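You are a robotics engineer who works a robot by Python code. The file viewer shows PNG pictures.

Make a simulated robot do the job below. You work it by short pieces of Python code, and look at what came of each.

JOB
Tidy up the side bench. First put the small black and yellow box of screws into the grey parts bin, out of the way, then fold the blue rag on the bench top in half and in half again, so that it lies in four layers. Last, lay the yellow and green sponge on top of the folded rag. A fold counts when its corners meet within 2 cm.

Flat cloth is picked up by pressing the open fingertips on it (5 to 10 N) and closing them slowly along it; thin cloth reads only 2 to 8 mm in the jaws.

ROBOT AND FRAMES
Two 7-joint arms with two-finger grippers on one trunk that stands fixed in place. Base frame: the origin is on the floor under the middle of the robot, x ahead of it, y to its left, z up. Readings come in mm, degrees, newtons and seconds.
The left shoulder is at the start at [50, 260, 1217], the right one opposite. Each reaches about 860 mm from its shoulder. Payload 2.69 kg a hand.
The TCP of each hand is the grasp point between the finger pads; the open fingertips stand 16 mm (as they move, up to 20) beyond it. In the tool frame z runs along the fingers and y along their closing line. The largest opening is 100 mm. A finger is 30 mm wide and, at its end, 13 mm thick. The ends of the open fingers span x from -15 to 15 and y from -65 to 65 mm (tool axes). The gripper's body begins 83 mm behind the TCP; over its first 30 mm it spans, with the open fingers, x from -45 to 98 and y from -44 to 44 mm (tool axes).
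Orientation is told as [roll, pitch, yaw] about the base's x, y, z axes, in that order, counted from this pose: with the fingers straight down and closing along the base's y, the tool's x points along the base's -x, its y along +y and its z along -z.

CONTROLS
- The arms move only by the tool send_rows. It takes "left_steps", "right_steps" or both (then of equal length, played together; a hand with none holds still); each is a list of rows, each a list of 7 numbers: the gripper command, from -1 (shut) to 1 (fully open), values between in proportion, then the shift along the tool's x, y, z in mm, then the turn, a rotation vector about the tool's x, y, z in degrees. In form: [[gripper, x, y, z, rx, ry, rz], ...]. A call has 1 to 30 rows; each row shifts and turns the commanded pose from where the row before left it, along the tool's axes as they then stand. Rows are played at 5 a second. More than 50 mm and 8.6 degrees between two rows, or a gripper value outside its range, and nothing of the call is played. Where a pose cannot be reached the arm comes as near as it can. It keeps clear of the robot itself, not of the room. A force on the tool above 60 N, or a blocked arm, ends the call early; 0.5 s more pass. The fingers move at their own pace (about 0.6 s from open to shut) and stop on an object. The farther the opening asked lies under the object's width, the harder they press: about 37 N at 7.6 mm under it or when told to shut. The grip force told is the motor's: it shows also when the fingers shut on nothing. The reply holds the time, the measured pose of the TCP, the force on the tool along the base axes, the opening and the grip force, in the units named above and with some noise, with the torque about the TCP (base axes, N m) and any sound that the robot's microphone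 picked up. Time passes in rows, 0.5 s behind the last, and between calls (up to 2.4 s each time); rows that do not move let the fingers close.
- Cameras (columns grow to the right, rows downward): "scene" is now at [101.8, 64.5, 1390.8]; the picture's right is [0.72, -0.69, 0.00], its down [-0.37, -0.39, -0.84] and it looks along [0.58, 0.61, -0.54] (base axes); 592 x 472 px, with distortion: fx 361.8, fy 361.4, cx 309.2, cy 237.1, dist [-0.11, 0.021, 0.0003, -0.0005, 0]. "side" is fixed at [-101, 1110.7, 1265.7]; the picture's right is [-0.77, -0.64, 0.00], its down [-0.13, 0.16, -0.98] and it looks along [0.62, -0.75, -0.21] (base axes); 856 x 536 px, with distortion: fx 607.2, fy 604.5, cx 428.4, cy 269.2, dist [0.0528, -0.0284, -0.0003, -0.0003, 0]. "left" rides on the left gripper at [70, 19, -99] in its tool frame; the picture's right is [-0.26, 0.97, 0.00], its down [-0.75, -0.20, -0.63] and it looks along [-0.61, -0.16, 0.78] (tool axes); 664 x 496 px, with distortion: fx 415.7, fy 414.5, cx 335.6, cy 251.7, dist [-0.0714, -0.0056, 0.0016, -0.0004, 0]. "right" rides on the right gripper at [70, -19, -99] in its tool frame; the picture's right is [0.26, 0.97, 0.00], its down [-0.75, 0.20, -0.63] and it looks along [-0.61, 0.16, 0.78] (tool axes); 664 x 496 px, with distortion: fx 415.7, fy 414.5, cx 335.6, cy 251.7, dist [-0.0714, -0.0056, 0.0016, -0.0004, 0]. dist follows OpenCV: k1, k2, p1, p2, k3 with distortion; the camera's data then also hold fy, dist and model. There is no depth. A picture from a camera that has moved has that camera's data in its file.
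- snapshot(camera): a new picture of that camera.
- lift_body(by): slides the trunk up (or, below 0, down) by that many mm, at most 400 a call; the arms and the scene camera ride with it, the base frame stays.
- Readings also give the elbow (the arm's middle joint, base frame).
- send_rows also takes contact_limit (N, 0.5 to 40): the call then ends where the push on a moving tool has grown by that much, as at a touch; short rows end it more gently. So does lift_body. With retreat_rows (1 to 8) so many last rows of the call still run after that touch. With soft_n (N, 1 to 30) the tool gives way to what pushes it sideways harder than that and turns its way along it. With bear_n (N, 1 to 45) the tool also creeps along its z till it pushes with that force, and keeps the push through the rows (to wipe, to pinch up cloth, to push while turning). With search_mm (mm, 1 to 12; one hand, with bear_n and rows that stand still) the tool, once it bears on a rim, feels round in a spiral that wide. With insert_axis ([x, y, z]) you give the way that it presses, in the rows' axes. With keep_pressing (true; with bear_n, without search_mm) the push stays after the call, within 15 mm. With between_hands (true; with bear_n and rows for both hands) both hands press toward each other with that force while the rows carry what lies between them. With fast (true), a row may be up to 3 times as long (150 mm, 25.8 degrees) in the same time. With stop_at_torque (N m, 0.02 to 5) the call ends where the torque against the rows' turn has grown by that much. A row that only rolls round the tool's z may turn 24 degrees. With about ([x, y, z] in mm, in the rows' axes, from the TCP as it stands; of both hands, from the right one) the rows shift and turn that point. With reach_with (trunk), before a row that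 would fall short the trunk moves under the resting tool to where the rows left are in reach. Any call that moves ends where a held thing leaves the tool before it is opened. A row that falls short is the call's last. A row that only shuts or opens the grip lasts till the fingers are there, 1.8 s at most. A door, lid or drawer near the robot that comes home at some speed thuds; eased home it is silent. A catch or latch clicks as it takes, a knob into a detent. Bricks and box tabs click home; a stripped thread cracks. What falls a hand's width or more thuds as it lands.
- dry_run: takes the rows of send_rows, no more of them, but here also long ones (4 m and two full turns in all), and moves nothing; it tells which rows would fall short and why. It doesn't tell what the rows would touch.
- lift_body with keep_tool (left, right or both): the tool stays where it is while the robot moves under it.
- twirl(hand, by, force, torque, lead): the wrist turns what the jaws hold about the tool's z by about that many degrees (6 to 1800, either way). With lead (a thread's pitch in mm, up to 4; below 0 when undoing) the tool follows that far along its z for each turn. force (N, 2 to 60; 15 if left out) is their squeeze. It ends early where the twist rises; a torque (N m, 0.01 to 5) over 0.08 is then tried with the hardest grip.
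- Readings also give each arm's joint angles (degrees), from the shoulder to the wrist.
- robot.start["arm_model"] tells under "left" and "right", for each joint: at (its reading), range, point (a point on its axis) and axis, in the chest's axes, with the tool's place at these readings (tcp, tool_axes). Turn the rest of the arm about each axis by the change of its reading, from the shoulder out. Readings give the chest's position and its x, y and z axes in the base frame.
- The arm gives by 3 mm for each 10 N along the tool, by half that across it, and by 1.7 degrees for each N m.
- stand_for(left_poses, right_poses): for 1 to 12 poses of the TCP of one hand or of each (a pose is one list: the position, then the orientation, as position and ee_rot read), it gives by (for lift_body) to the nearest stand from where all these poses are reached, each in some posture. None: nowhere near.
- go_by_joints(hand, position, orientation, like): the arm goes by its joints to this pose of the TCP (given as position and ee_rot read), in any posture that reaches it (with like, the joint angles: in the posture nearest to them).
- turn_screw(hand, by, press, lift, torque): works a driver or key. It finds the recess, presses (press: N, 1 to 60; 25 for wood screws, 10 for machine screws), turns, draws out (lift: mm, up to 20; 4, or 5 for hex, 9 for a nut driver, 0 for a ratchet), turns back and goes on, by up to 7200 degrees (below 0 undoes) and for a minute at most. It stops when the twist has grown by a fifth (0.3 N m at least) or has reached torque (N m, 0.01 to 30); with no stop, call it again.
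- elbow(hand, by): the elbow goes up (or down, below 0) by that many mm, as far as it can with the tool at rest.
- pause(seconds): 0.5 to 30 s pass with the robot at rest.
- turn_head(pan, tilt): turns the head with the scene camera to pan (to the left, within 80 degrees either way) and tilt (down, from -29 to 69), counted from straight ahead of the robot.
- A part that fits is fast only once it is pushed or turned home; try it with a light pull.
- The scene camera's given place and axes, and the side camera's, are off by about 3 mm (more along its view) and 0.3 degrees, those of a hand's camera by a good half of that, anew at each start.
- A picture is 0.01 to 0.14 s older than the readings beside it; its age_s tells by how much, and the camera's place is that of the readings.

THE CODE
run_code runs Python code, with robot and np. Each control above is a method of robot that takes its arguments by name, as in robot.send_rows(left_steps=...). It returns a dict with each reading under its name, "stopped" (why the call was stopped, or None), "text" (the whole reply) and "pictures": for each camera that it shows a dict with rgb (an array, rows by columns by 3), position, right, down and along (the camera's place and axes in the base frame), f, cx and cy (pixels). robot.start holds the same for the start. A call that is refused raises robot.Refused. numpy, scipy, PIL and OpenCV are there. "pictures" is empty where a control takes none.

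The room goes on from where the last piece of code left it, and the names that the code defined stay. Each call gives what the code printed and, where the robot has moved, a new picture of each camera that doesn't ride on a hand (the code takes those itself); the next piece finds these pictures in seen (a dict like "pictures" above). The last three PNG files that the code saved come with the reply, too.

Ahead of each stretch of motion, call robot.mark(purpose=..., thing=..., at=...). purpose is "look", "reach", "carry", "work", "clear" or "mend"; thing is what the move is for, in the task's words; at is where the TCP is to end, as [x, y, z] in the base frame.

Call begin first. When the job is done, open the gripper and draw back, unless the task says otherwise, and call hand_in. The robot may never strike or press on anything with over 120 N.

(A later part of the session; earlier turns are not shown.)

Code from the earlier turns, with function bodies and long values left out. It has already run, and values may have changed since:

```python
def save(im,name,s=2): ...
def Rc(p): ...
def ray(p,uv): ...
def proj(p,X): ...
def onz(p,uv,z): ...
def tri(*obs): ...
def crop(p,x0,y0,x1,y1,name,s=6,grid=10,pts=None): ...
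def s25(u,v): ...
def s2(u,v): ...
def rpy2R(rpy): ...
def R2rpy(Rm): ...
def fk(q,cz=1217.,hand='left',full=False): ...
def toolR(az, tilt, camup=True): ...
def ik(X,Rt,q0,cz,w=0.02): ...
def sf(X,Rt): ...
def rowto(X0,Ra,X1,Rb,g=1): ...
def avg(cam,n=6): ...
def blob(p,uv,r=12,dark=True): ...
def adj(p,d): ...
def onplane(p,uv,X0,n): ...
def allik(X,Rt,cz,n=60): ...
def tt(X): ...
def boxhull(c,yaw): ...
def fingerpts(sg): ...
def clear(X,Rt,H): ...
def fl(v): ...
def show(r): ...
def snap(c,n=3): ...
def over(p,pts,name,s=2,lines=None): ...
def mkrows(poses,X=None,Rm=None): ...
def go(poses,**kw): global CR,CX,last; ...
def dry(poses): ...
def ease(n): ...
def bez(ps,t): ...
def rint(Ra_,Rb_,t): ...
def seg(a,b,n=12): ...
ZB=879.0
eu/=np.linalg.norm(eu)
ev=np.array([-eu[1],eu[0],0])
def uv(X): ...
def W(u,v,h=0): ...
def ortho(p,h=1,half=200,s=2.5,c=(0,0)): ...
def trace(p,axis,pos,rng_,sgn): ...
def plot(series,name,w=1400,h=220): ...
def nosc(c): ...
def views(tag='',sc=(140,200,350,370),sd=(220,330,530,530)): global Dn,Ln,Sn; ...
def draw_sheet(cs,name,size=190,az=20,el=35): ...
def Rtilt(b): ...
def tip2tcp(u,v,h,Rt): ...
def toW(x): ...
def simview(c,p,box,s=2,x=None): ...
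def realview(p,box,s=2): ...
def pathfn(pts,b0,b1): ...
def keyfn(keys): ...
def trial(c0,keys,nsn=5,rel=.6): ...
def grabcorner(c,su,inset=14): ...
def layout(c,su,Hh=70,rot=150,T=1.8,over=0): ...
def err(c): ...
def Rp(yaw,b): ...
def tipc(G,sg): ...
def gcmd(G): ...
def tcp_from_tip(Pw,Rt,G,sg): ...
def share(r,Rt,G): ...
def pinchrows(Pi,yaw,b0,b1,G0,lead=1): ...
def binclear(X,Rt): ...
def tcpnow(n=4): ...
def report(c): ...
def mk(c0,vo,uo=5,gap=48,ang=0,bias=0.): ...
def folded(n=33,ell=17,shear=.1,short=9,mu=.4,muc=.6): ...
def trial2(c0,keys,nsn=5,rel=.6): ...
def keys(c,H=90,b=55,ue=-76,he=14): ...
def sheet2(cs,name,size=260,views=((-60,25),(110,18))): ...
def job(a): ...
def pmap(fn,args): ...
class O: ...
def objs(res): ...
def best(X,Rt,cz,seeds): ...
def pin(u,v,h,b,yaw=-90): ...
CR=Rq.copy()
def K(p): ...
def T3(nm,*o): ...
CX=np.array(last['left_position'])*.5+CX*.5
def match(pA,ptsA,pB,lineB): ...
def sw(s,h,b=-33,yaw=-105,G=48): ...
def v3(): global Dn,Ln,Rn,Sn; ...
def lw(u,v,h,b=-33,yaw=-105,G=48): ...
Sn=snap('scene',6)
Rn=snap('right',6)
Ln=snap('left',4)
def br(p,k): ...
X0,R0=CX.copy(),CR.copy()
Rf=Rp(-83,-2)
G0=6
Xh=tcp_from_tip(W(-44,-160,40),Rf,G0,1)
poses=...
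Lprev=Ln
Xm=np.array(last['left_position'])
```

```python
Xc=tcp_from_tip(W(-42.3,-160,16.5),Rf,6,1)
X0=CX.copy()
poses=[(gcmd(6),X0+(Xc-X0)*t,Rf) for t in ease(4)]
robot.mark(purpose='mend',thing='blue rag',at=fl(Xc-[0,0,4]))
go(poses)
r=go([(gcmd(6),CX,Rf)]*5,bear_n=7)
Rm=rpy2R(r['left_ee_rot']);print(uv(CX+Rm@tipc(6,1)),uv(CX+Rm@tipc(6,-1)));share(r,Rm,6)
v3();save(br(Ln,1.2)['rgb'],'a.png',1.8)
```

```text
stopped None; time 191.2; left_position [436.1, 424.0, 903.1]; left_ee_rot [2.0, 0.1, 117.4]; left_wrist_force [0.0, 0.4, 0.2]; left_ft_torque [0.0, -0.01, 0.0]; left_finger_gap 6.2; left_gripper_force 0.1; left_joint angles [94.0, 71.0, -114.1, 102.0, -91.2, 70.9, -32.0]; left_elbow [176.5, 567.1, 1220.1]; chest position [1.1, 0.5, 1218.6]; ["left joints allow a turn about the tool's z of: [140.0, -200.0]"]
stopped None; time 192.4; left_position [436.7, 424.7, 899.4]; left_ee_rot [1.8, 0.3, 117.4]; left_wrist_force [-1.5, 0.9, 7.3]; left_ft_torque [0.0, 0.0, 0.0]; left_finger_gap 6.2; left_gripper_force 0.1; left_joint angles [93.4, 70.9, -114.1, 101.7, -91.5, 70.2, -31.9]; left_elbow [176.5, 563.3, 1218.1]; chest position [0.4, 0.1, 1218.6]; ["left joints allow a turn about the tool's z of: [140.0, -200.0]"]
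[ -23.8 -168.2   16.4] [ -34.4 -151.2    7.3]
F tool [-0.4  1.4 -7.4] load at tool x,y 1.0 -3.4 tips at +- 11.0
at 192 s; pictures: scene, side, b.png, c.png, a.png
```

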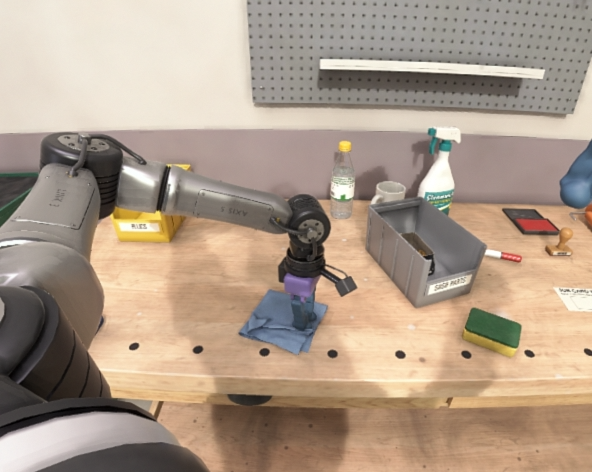

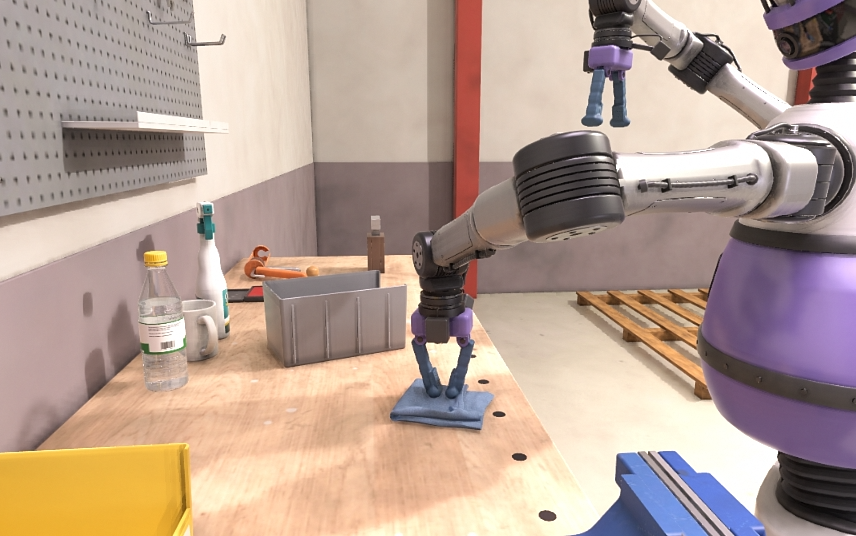

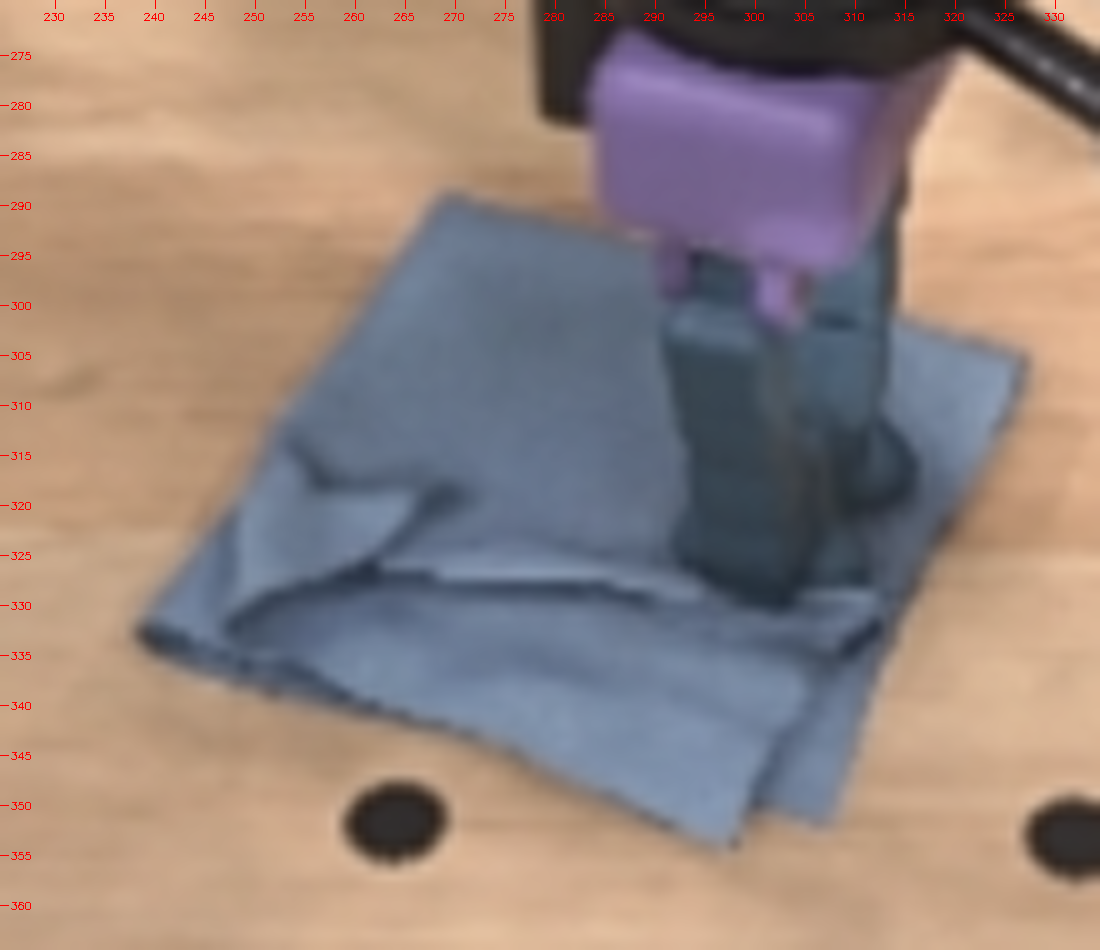

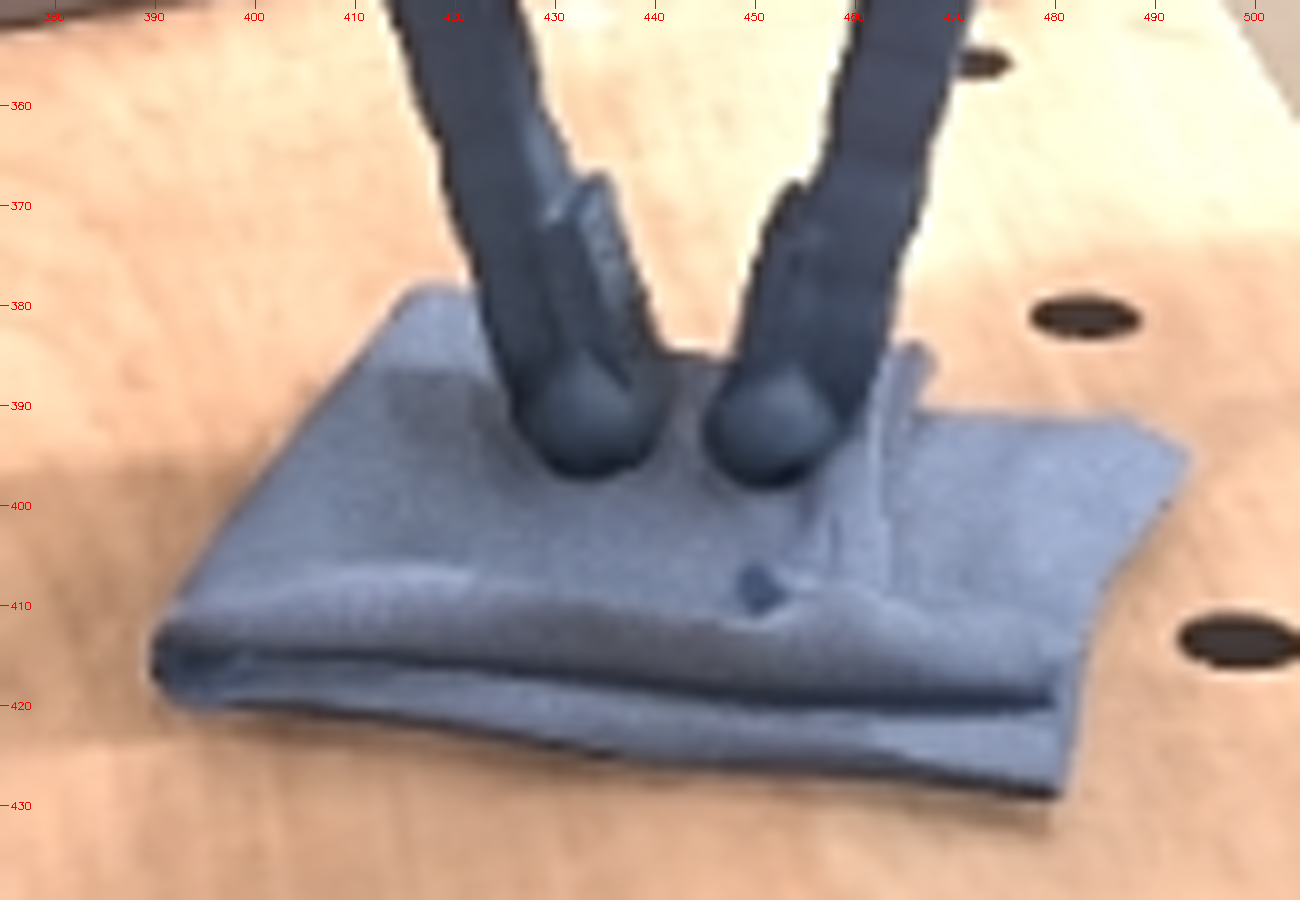

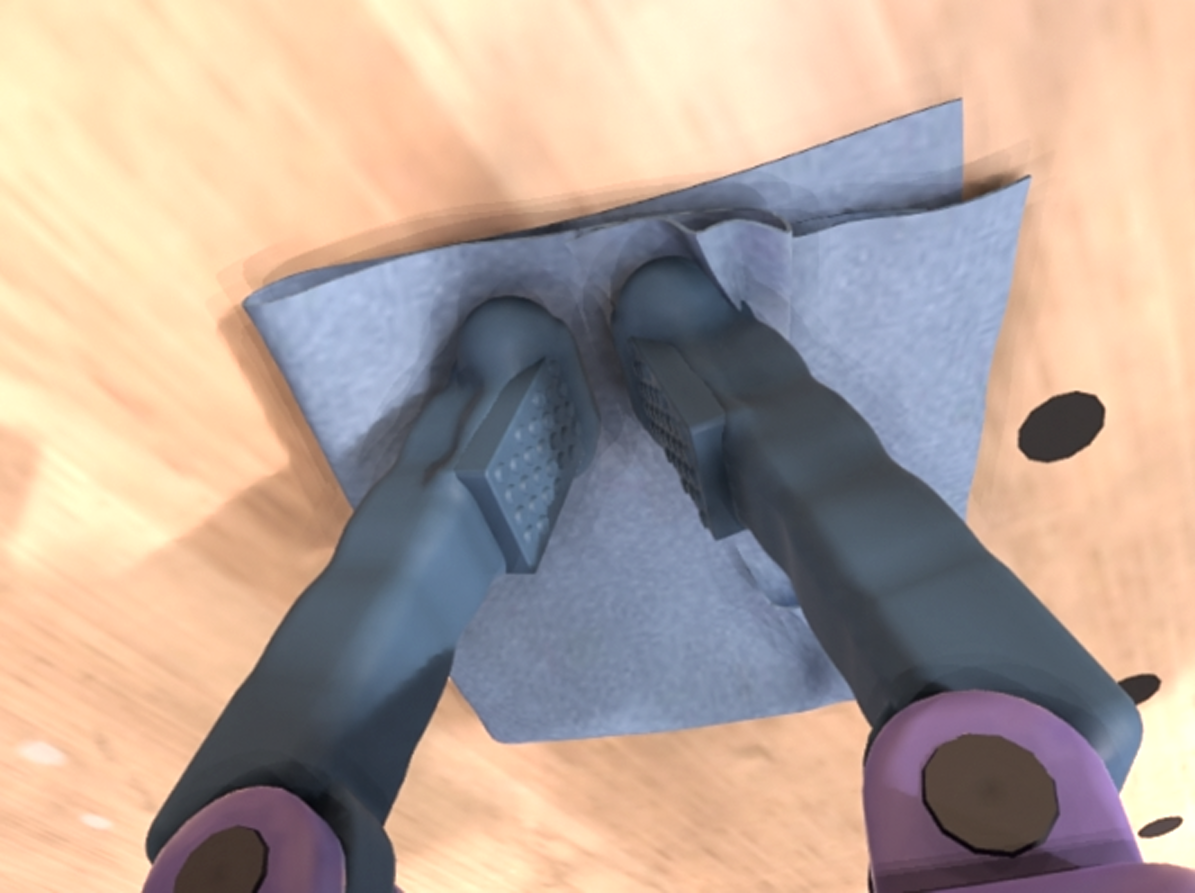

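```python
R0=np.diag([-1.,1,-1]);print(np.round(R2rpy(Rf),1),last['left_ee_rot'])
CR=Rf.copy()
Ppin=CX+Rf@tipc(6,-1);print(uv(Ppin),uv(CX+Rf@tipc(6,1)))
def openrows(Ga0,Gs,yaw=-83,dh=0.7):
    Ga=list(Gs)+[Gs[-1]]*2;Gg=[Ga0]+list(Gs)+[Gs[-1]];out=[]
    for ga,gg in zip(Ga,Gg):
        Rt=Rp(yaw,-np.degrees(np.arcsin(dh/(ga+16))));out.append((gcmd(gg),tcp_from_tip(Ppin,Rt,ga,-1),Rt))
    return out
poses=openrows(6,[9.5,13,16.5,20,23.5,27])
robot.mark(purpose='mend',thing='blue rag',at=fl(poses[-1][1]))
r=go(poses,bear_n=7);CR=poses[-1][2]
print(uv(CX+CR@tipc(27,1)),uv(CX+CR@tipc(27,-1)));share(r,CR,27)
v3();save(br(Ln,1.2)['rgb'],'a.png',1.8)
```

```text
[  2.   -0.  117.5] [1.8, 0.3, 117.4]
[ -20.3 -154.9   10.6] [ -42.1 -157.6   11.4]
stopped None; time 194.2; left_position [427.0, 418.4, 901.5]; left_ee_rot [0.8, 0.3, 117.5]; left_wrist_force [0.9, 0.2, 7.4]; left_ft_torque [-0.05, 0.02, 0.01]; left_finger_gap 26.0; left_gripper_force 0.1; left_joint angles [93.6, 72.4, -114.0, 105.2, -93.7, 70.0, -29.5]; left_elbow [168.7, 570.3, 1218.0]; chest position [0.9, 0.2, 1218.5]; ["left joints allow a turn about the tool's z of: [140.0, -200.0]"]
[ -63.7 -161.4   11.5] [ -21.  -156.1   10.8]
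F tool [ 0.2 -0.8 -7.4] load at tool x,y 4.1 7.5 tips at +- 21.5
at 194 s; pictures: scene, side, b.png, c.png, a.png
```

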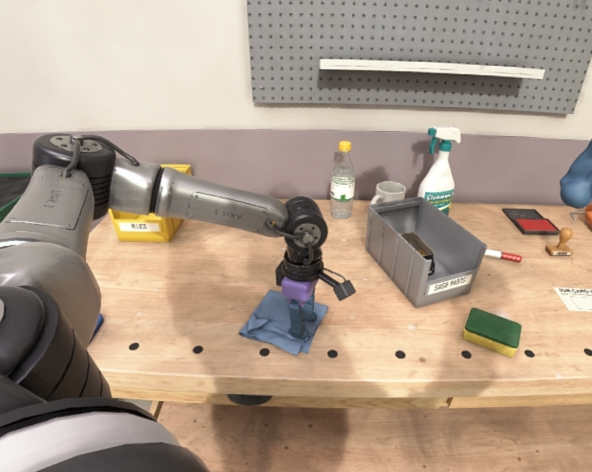

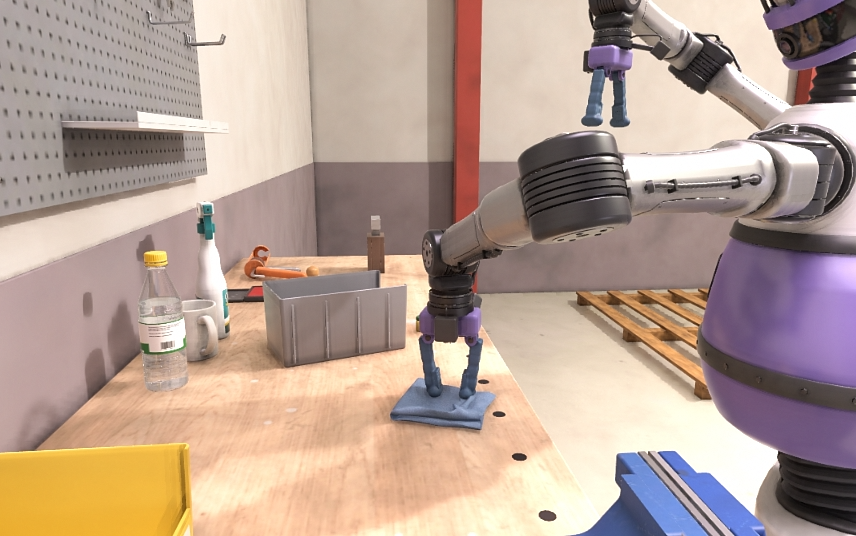

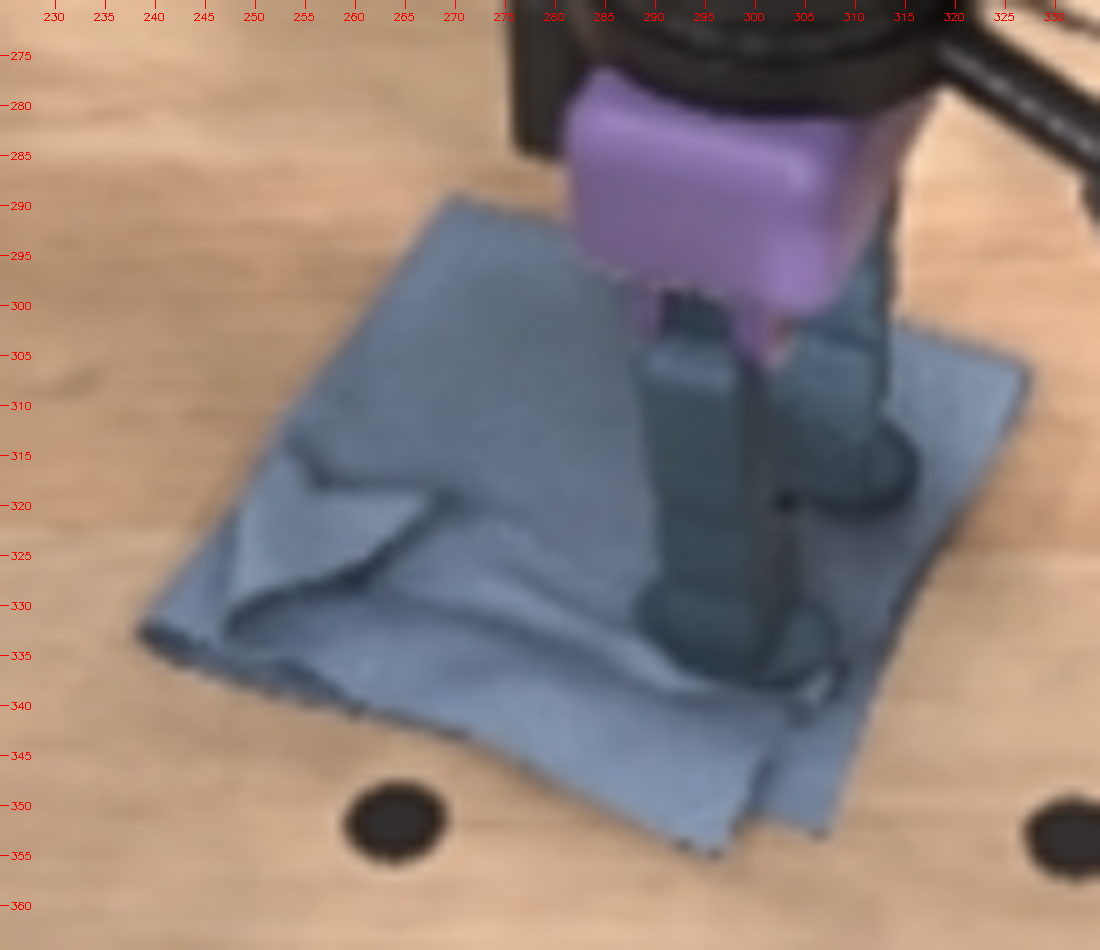

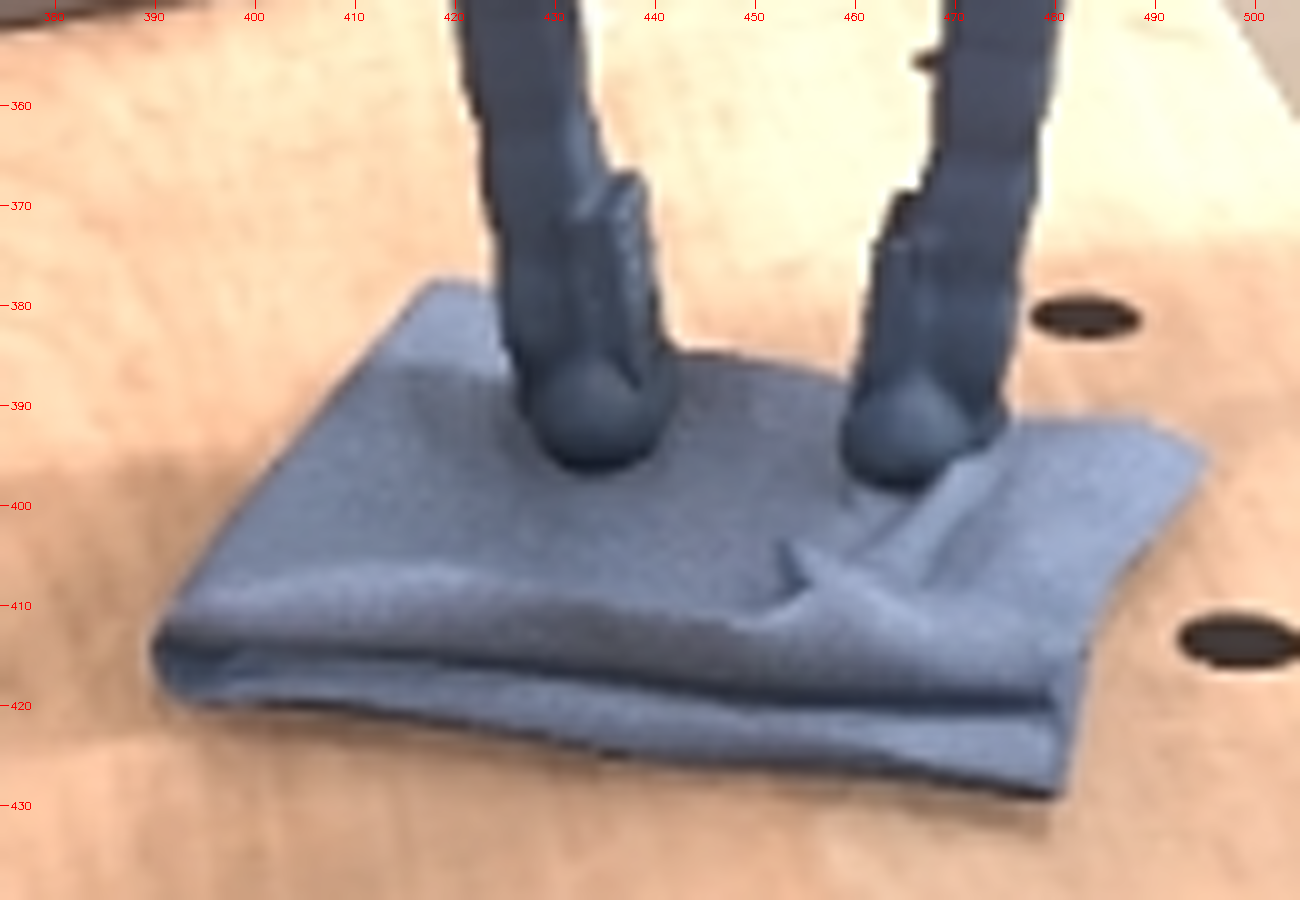

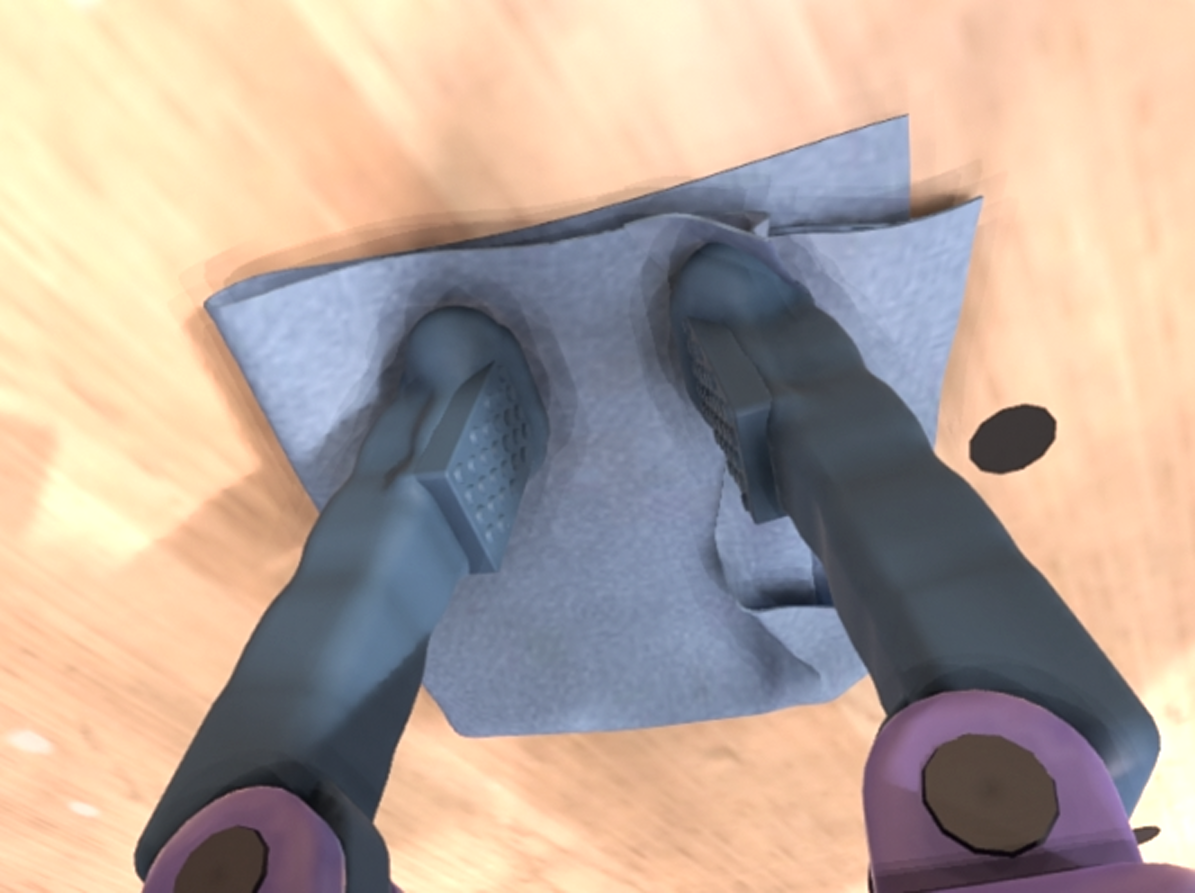

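```python
Ln=snap('left',5);Sn=snap('scene',6);Rn=snap('right',6);Dn=snap('side',6)
crop(br(Ln,1.25),320,90,500,230,'a.png',7);crop(br(Sn,1.3),260,305,330,362,'b.png',16,grid=5);crop(br(Rn,1.3),565,75,664,190,'c.png',9,grid=5)
for p in((346,127),(372,118),(400,124),(427,120),(427,131)): print(p,[np.round(uv(onz(Ln,p,ZB+h))[:2],1).tolist() for h in(4,8,12)])
T3('fold end',(Ln,(427,121)),(Sn,(305.5,340)))
print('Nlow',uv(onz(Ln,(504,63.5),ZB+.7)),'Ftop',uv(onz(Ln,(545.5,109.5),ZB+1)))
```

```text
(346, 127) [[-47.5, -181.8], [-47.6, -183.4], [-47.7, -185.0]]
(372, 118) [[-55.4, -183.5], [-55.2, -185.0], [-55.0, -186.6]]
(400, 124) [[-63.5, -180.5], [-63.1, -182.1], [-62.6, -183.8]]
(427, 120) [[-71.5, -180.7], [-70.8, -182.3], [-70.1, -183.9]]
(427, 131) [[-71.5, -177.2], [-70.8, -179.0], [-70.0, -180.7]]
fold end [ -71.6 -179.5    3.8] [0.7, 0.7]
Nlow [ -94.3 -193.5    0.7] Ftop [-108.3 -178.3    1. ]
at 194 s; pictures: a.png, b.png, c.png
```

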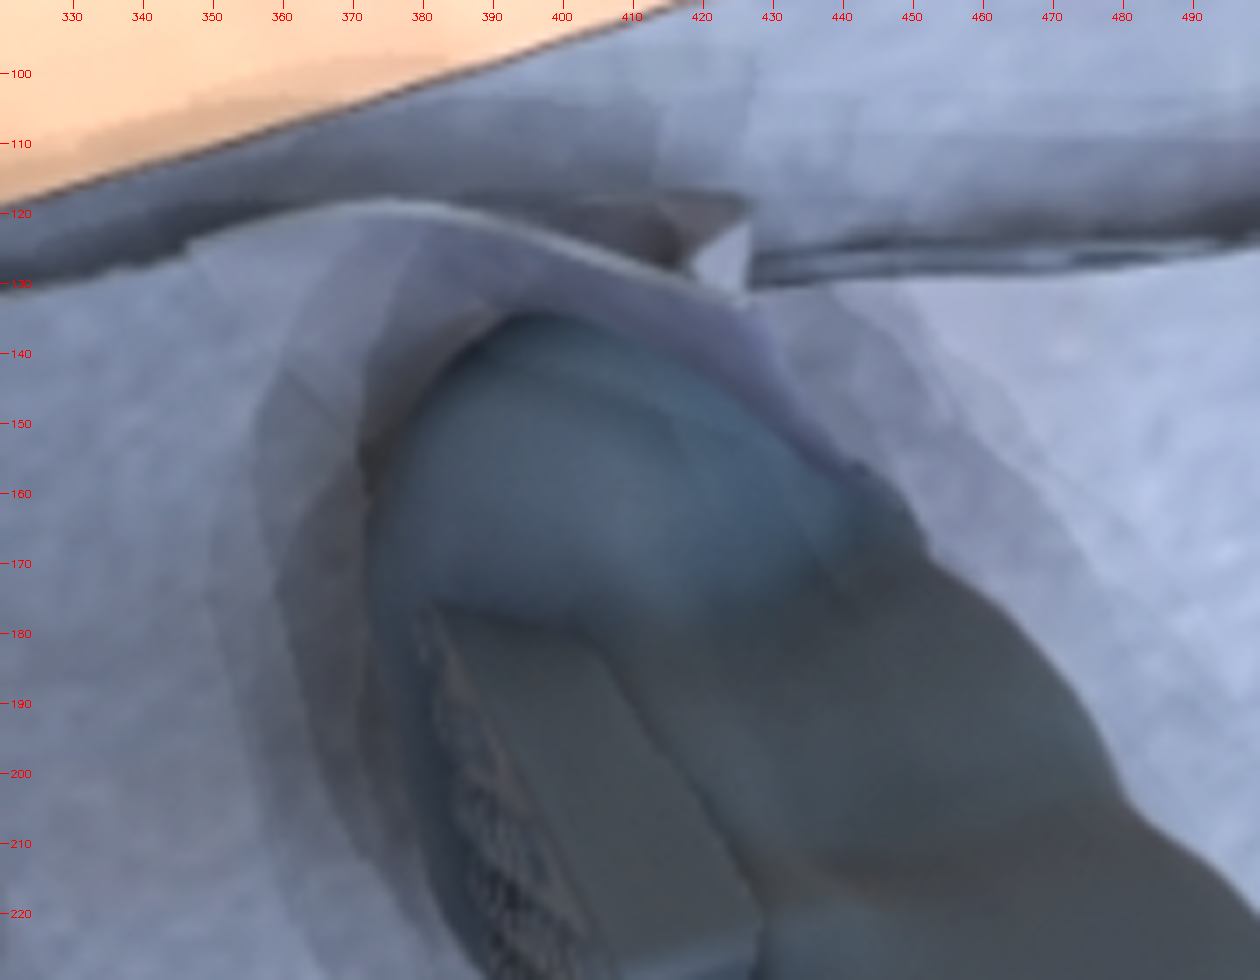

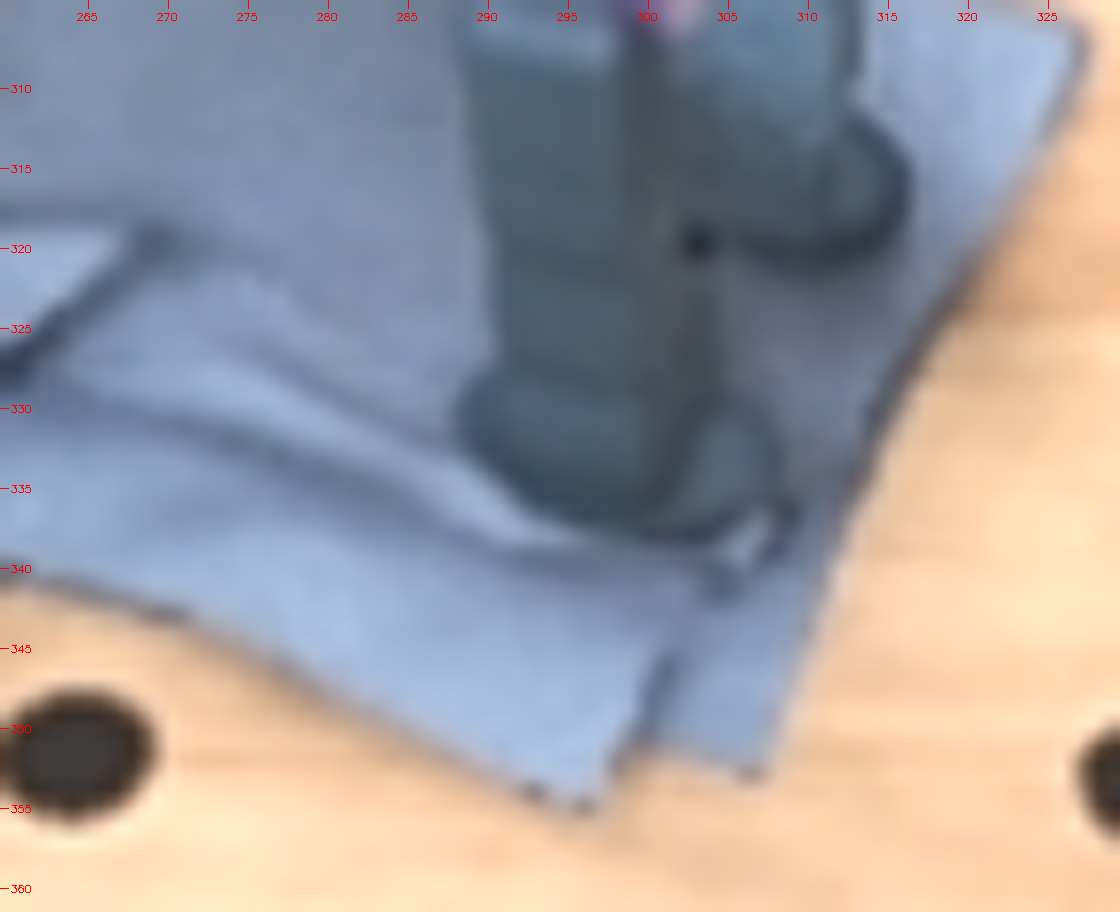

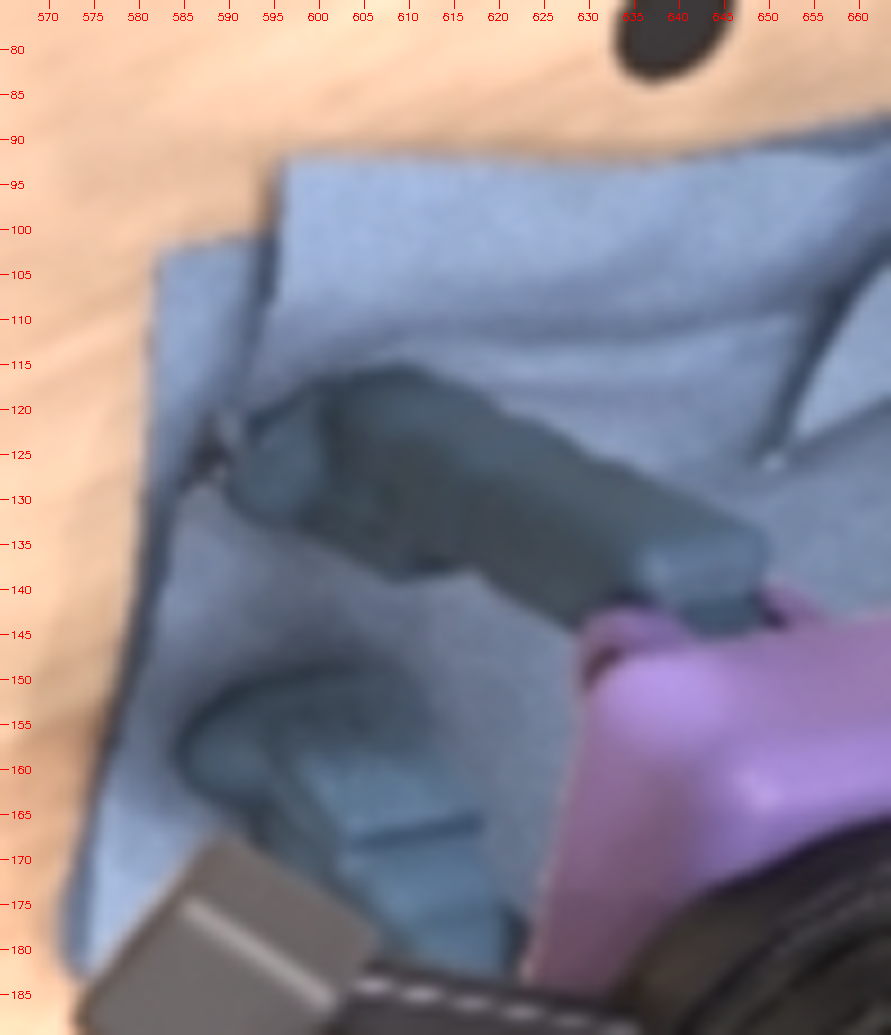

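```python
CX=CX-np.array([0,0,2.])
X0=CX.copy();Rb=CR.copy()
poses=[]
for dz,du,b in((4,0,-1),(11,0,-2),(19,1,-4),(25,3,-6)):
    Rt=Rp(-83,b);poses.append((gcmd(27),X0+np.array([0,0,dz])+eu*du,Rt))
robot.mark(purpose='mend',thing='blue rag',at=fl(poses[-1][1]))
go(poses)
v3();save(br(Ln,1.2)['rgb'],'a.png',1.8)
```

```text
stopped None; time 195.5; left_position [429.3, 419.1, 924.5]; left_ee_rot [5.9, 0.3, 117.5]; left_wrist_force [0.4, 0.1, -0.2]; left_ft_torque [0.0, 0.0, -0.02]; left_finger_gap 26.5; left_gripper_force 0.0; left_joint angles [95.2, 71.4, -111.9, 101.8, -86.6, 76.1, -33.5]; left_elbow [173.9, 569.2, 1220.4]; chest position [1.0, 0.5, 1218.6]; ["left joints allow a turn about the tool's z of: [130.0, -200.0]"]
at 195 s; pictures: scene, side, b.png, c.png, a.png
```

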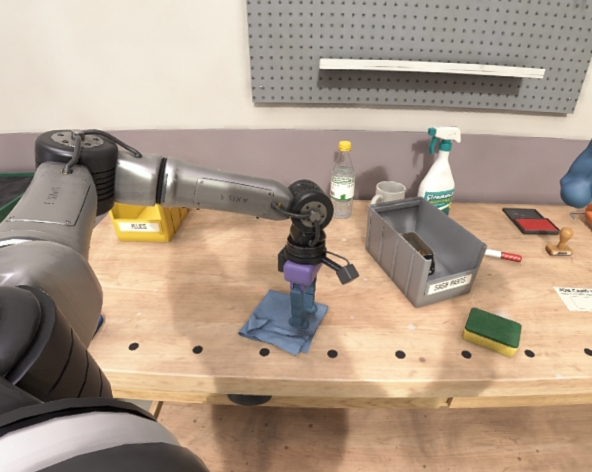

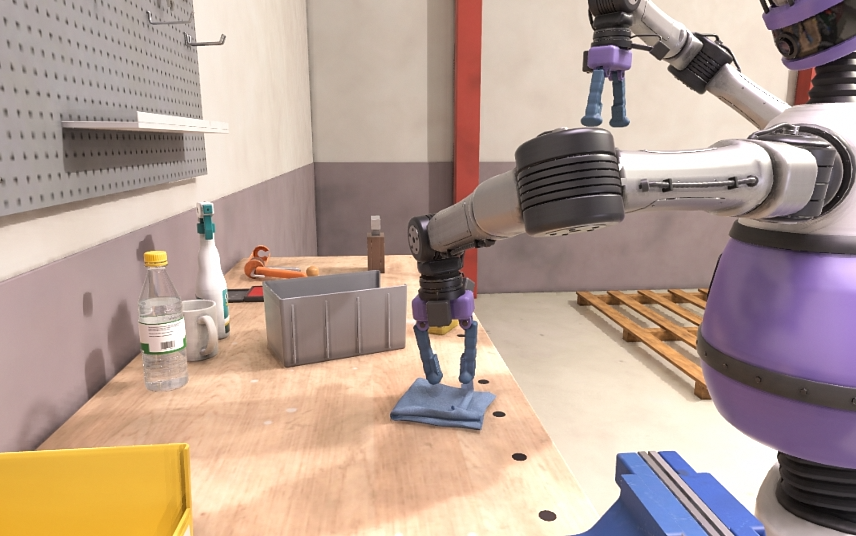

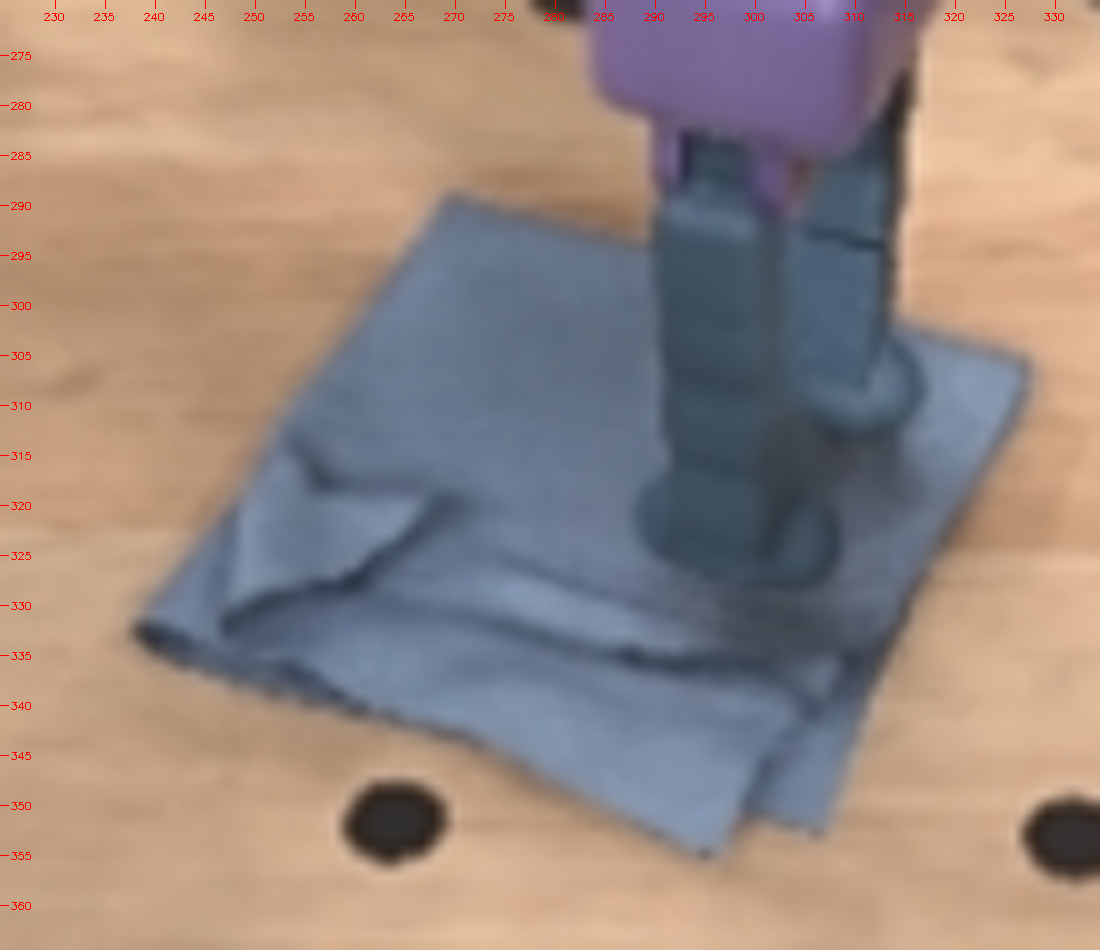

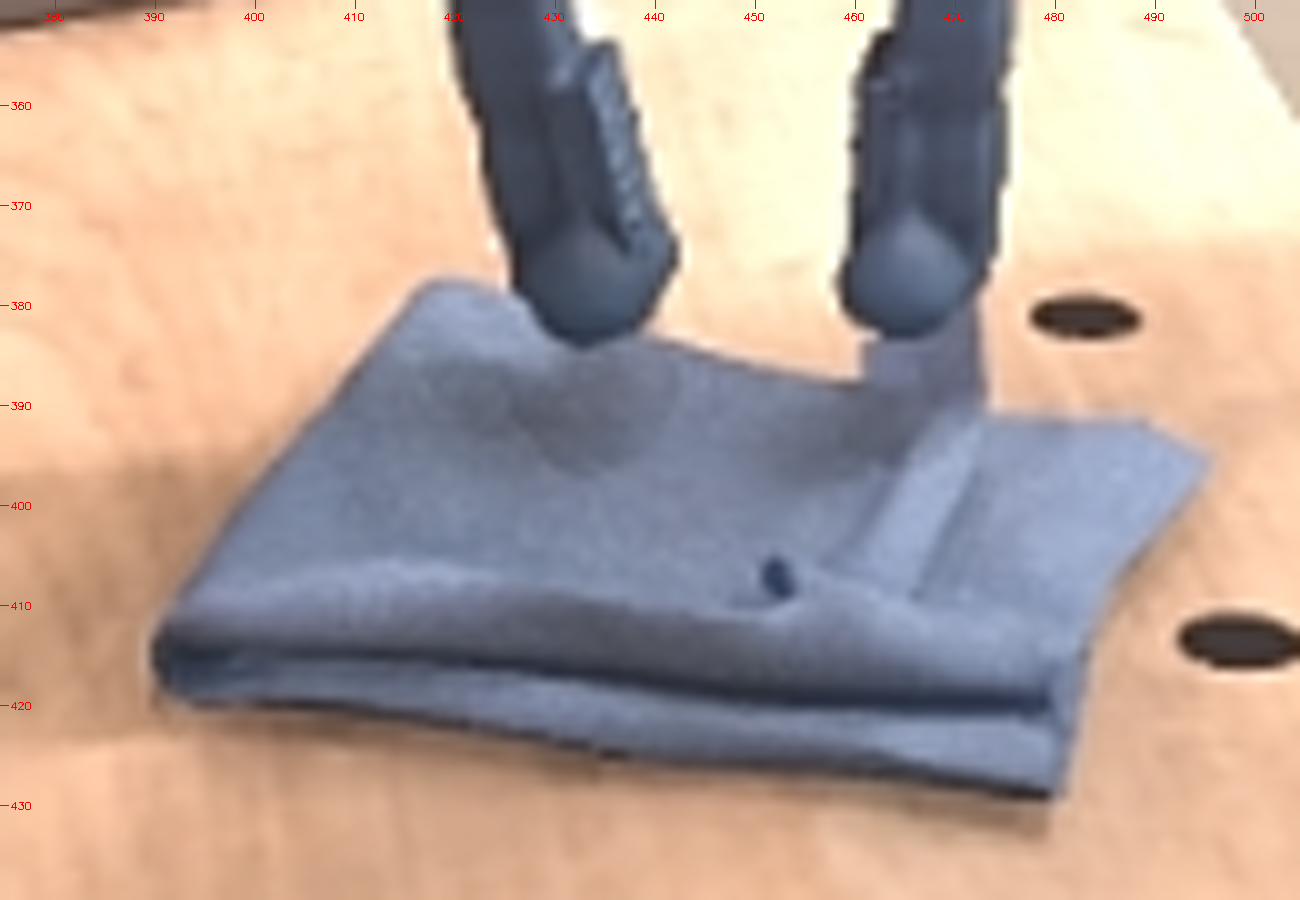

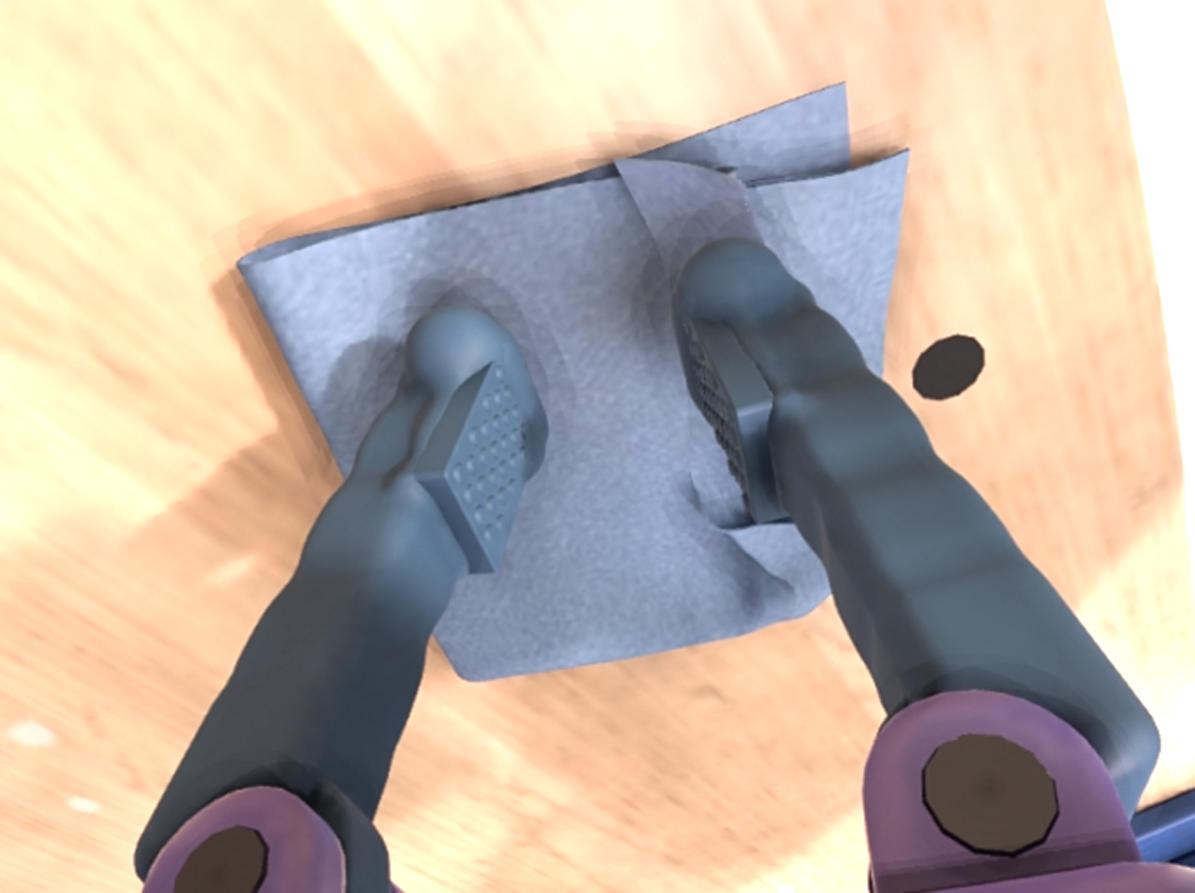

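```python
Ln=snap('left',5);Sn=snap('scene',6);Rn=snap('right',6);Dn=snap('side',6)
crop(br(Ln,1.25),320,30,520,180,'a.png',6);crop(br(Sn,1.3),280,310,330,362,'b.png',18,grid=5);crop(br(Rn,1.3),570,85,630,150,'c.png',14,grid=5)
for h in(4,8,12,16,20):
    P=onz(Ln,(341,88.5),ZB+h);Q=onz(Ln,(411,100),ZB+h);print(h,np.round(uv(P),1),np.round(proj(Dn,P)[0],1),np.round(proj(Sn,P)[0],1),np.round(proj(Rn,P)[0],1),'|',np.round(uv(Q),1),np.round(proj(Dn,Q)[0],1),np.round(proj(Sn,Q)[0],1))
```

```text
4 [ -49.1 -187.2    4. ] [459.8 387.3] [315.  333.2] [579.1 135.1] | [ -73.  -179.3    4. ] [473.3 391.2] [305.4 340.7]
8 [ -48.9 -188.4    8. ] [459.9 384.6] [315.6 331.8] [579.6 136.5] | [ -72.1 -180.7    8. ] [473.  388.4] [306.3 339.1]
12 [ -48.6 -189.5   12. ] [459.9 381.9] [316.3 330.5] [580. 138.] | [ -71.1 -182.    12. ] [472.6 385.6] [307.3 337.5]
16 [ -48.3 -190.7   16. ] [460.  379.2] [317.  329.1] [580.5 139.5] | [ -70.2 -183.4   16. ] [472.3 382.7] [308.2 335.9]
20 [ -48.  -191.9   20. ] [460.  376.6] [317.7 327.6] [581. 141.] | [ -69.2 -184.8   20. ] [472.  379.9] [309.1 334.3]
at 195 s; pictures: a.png, b.png, c.png
```

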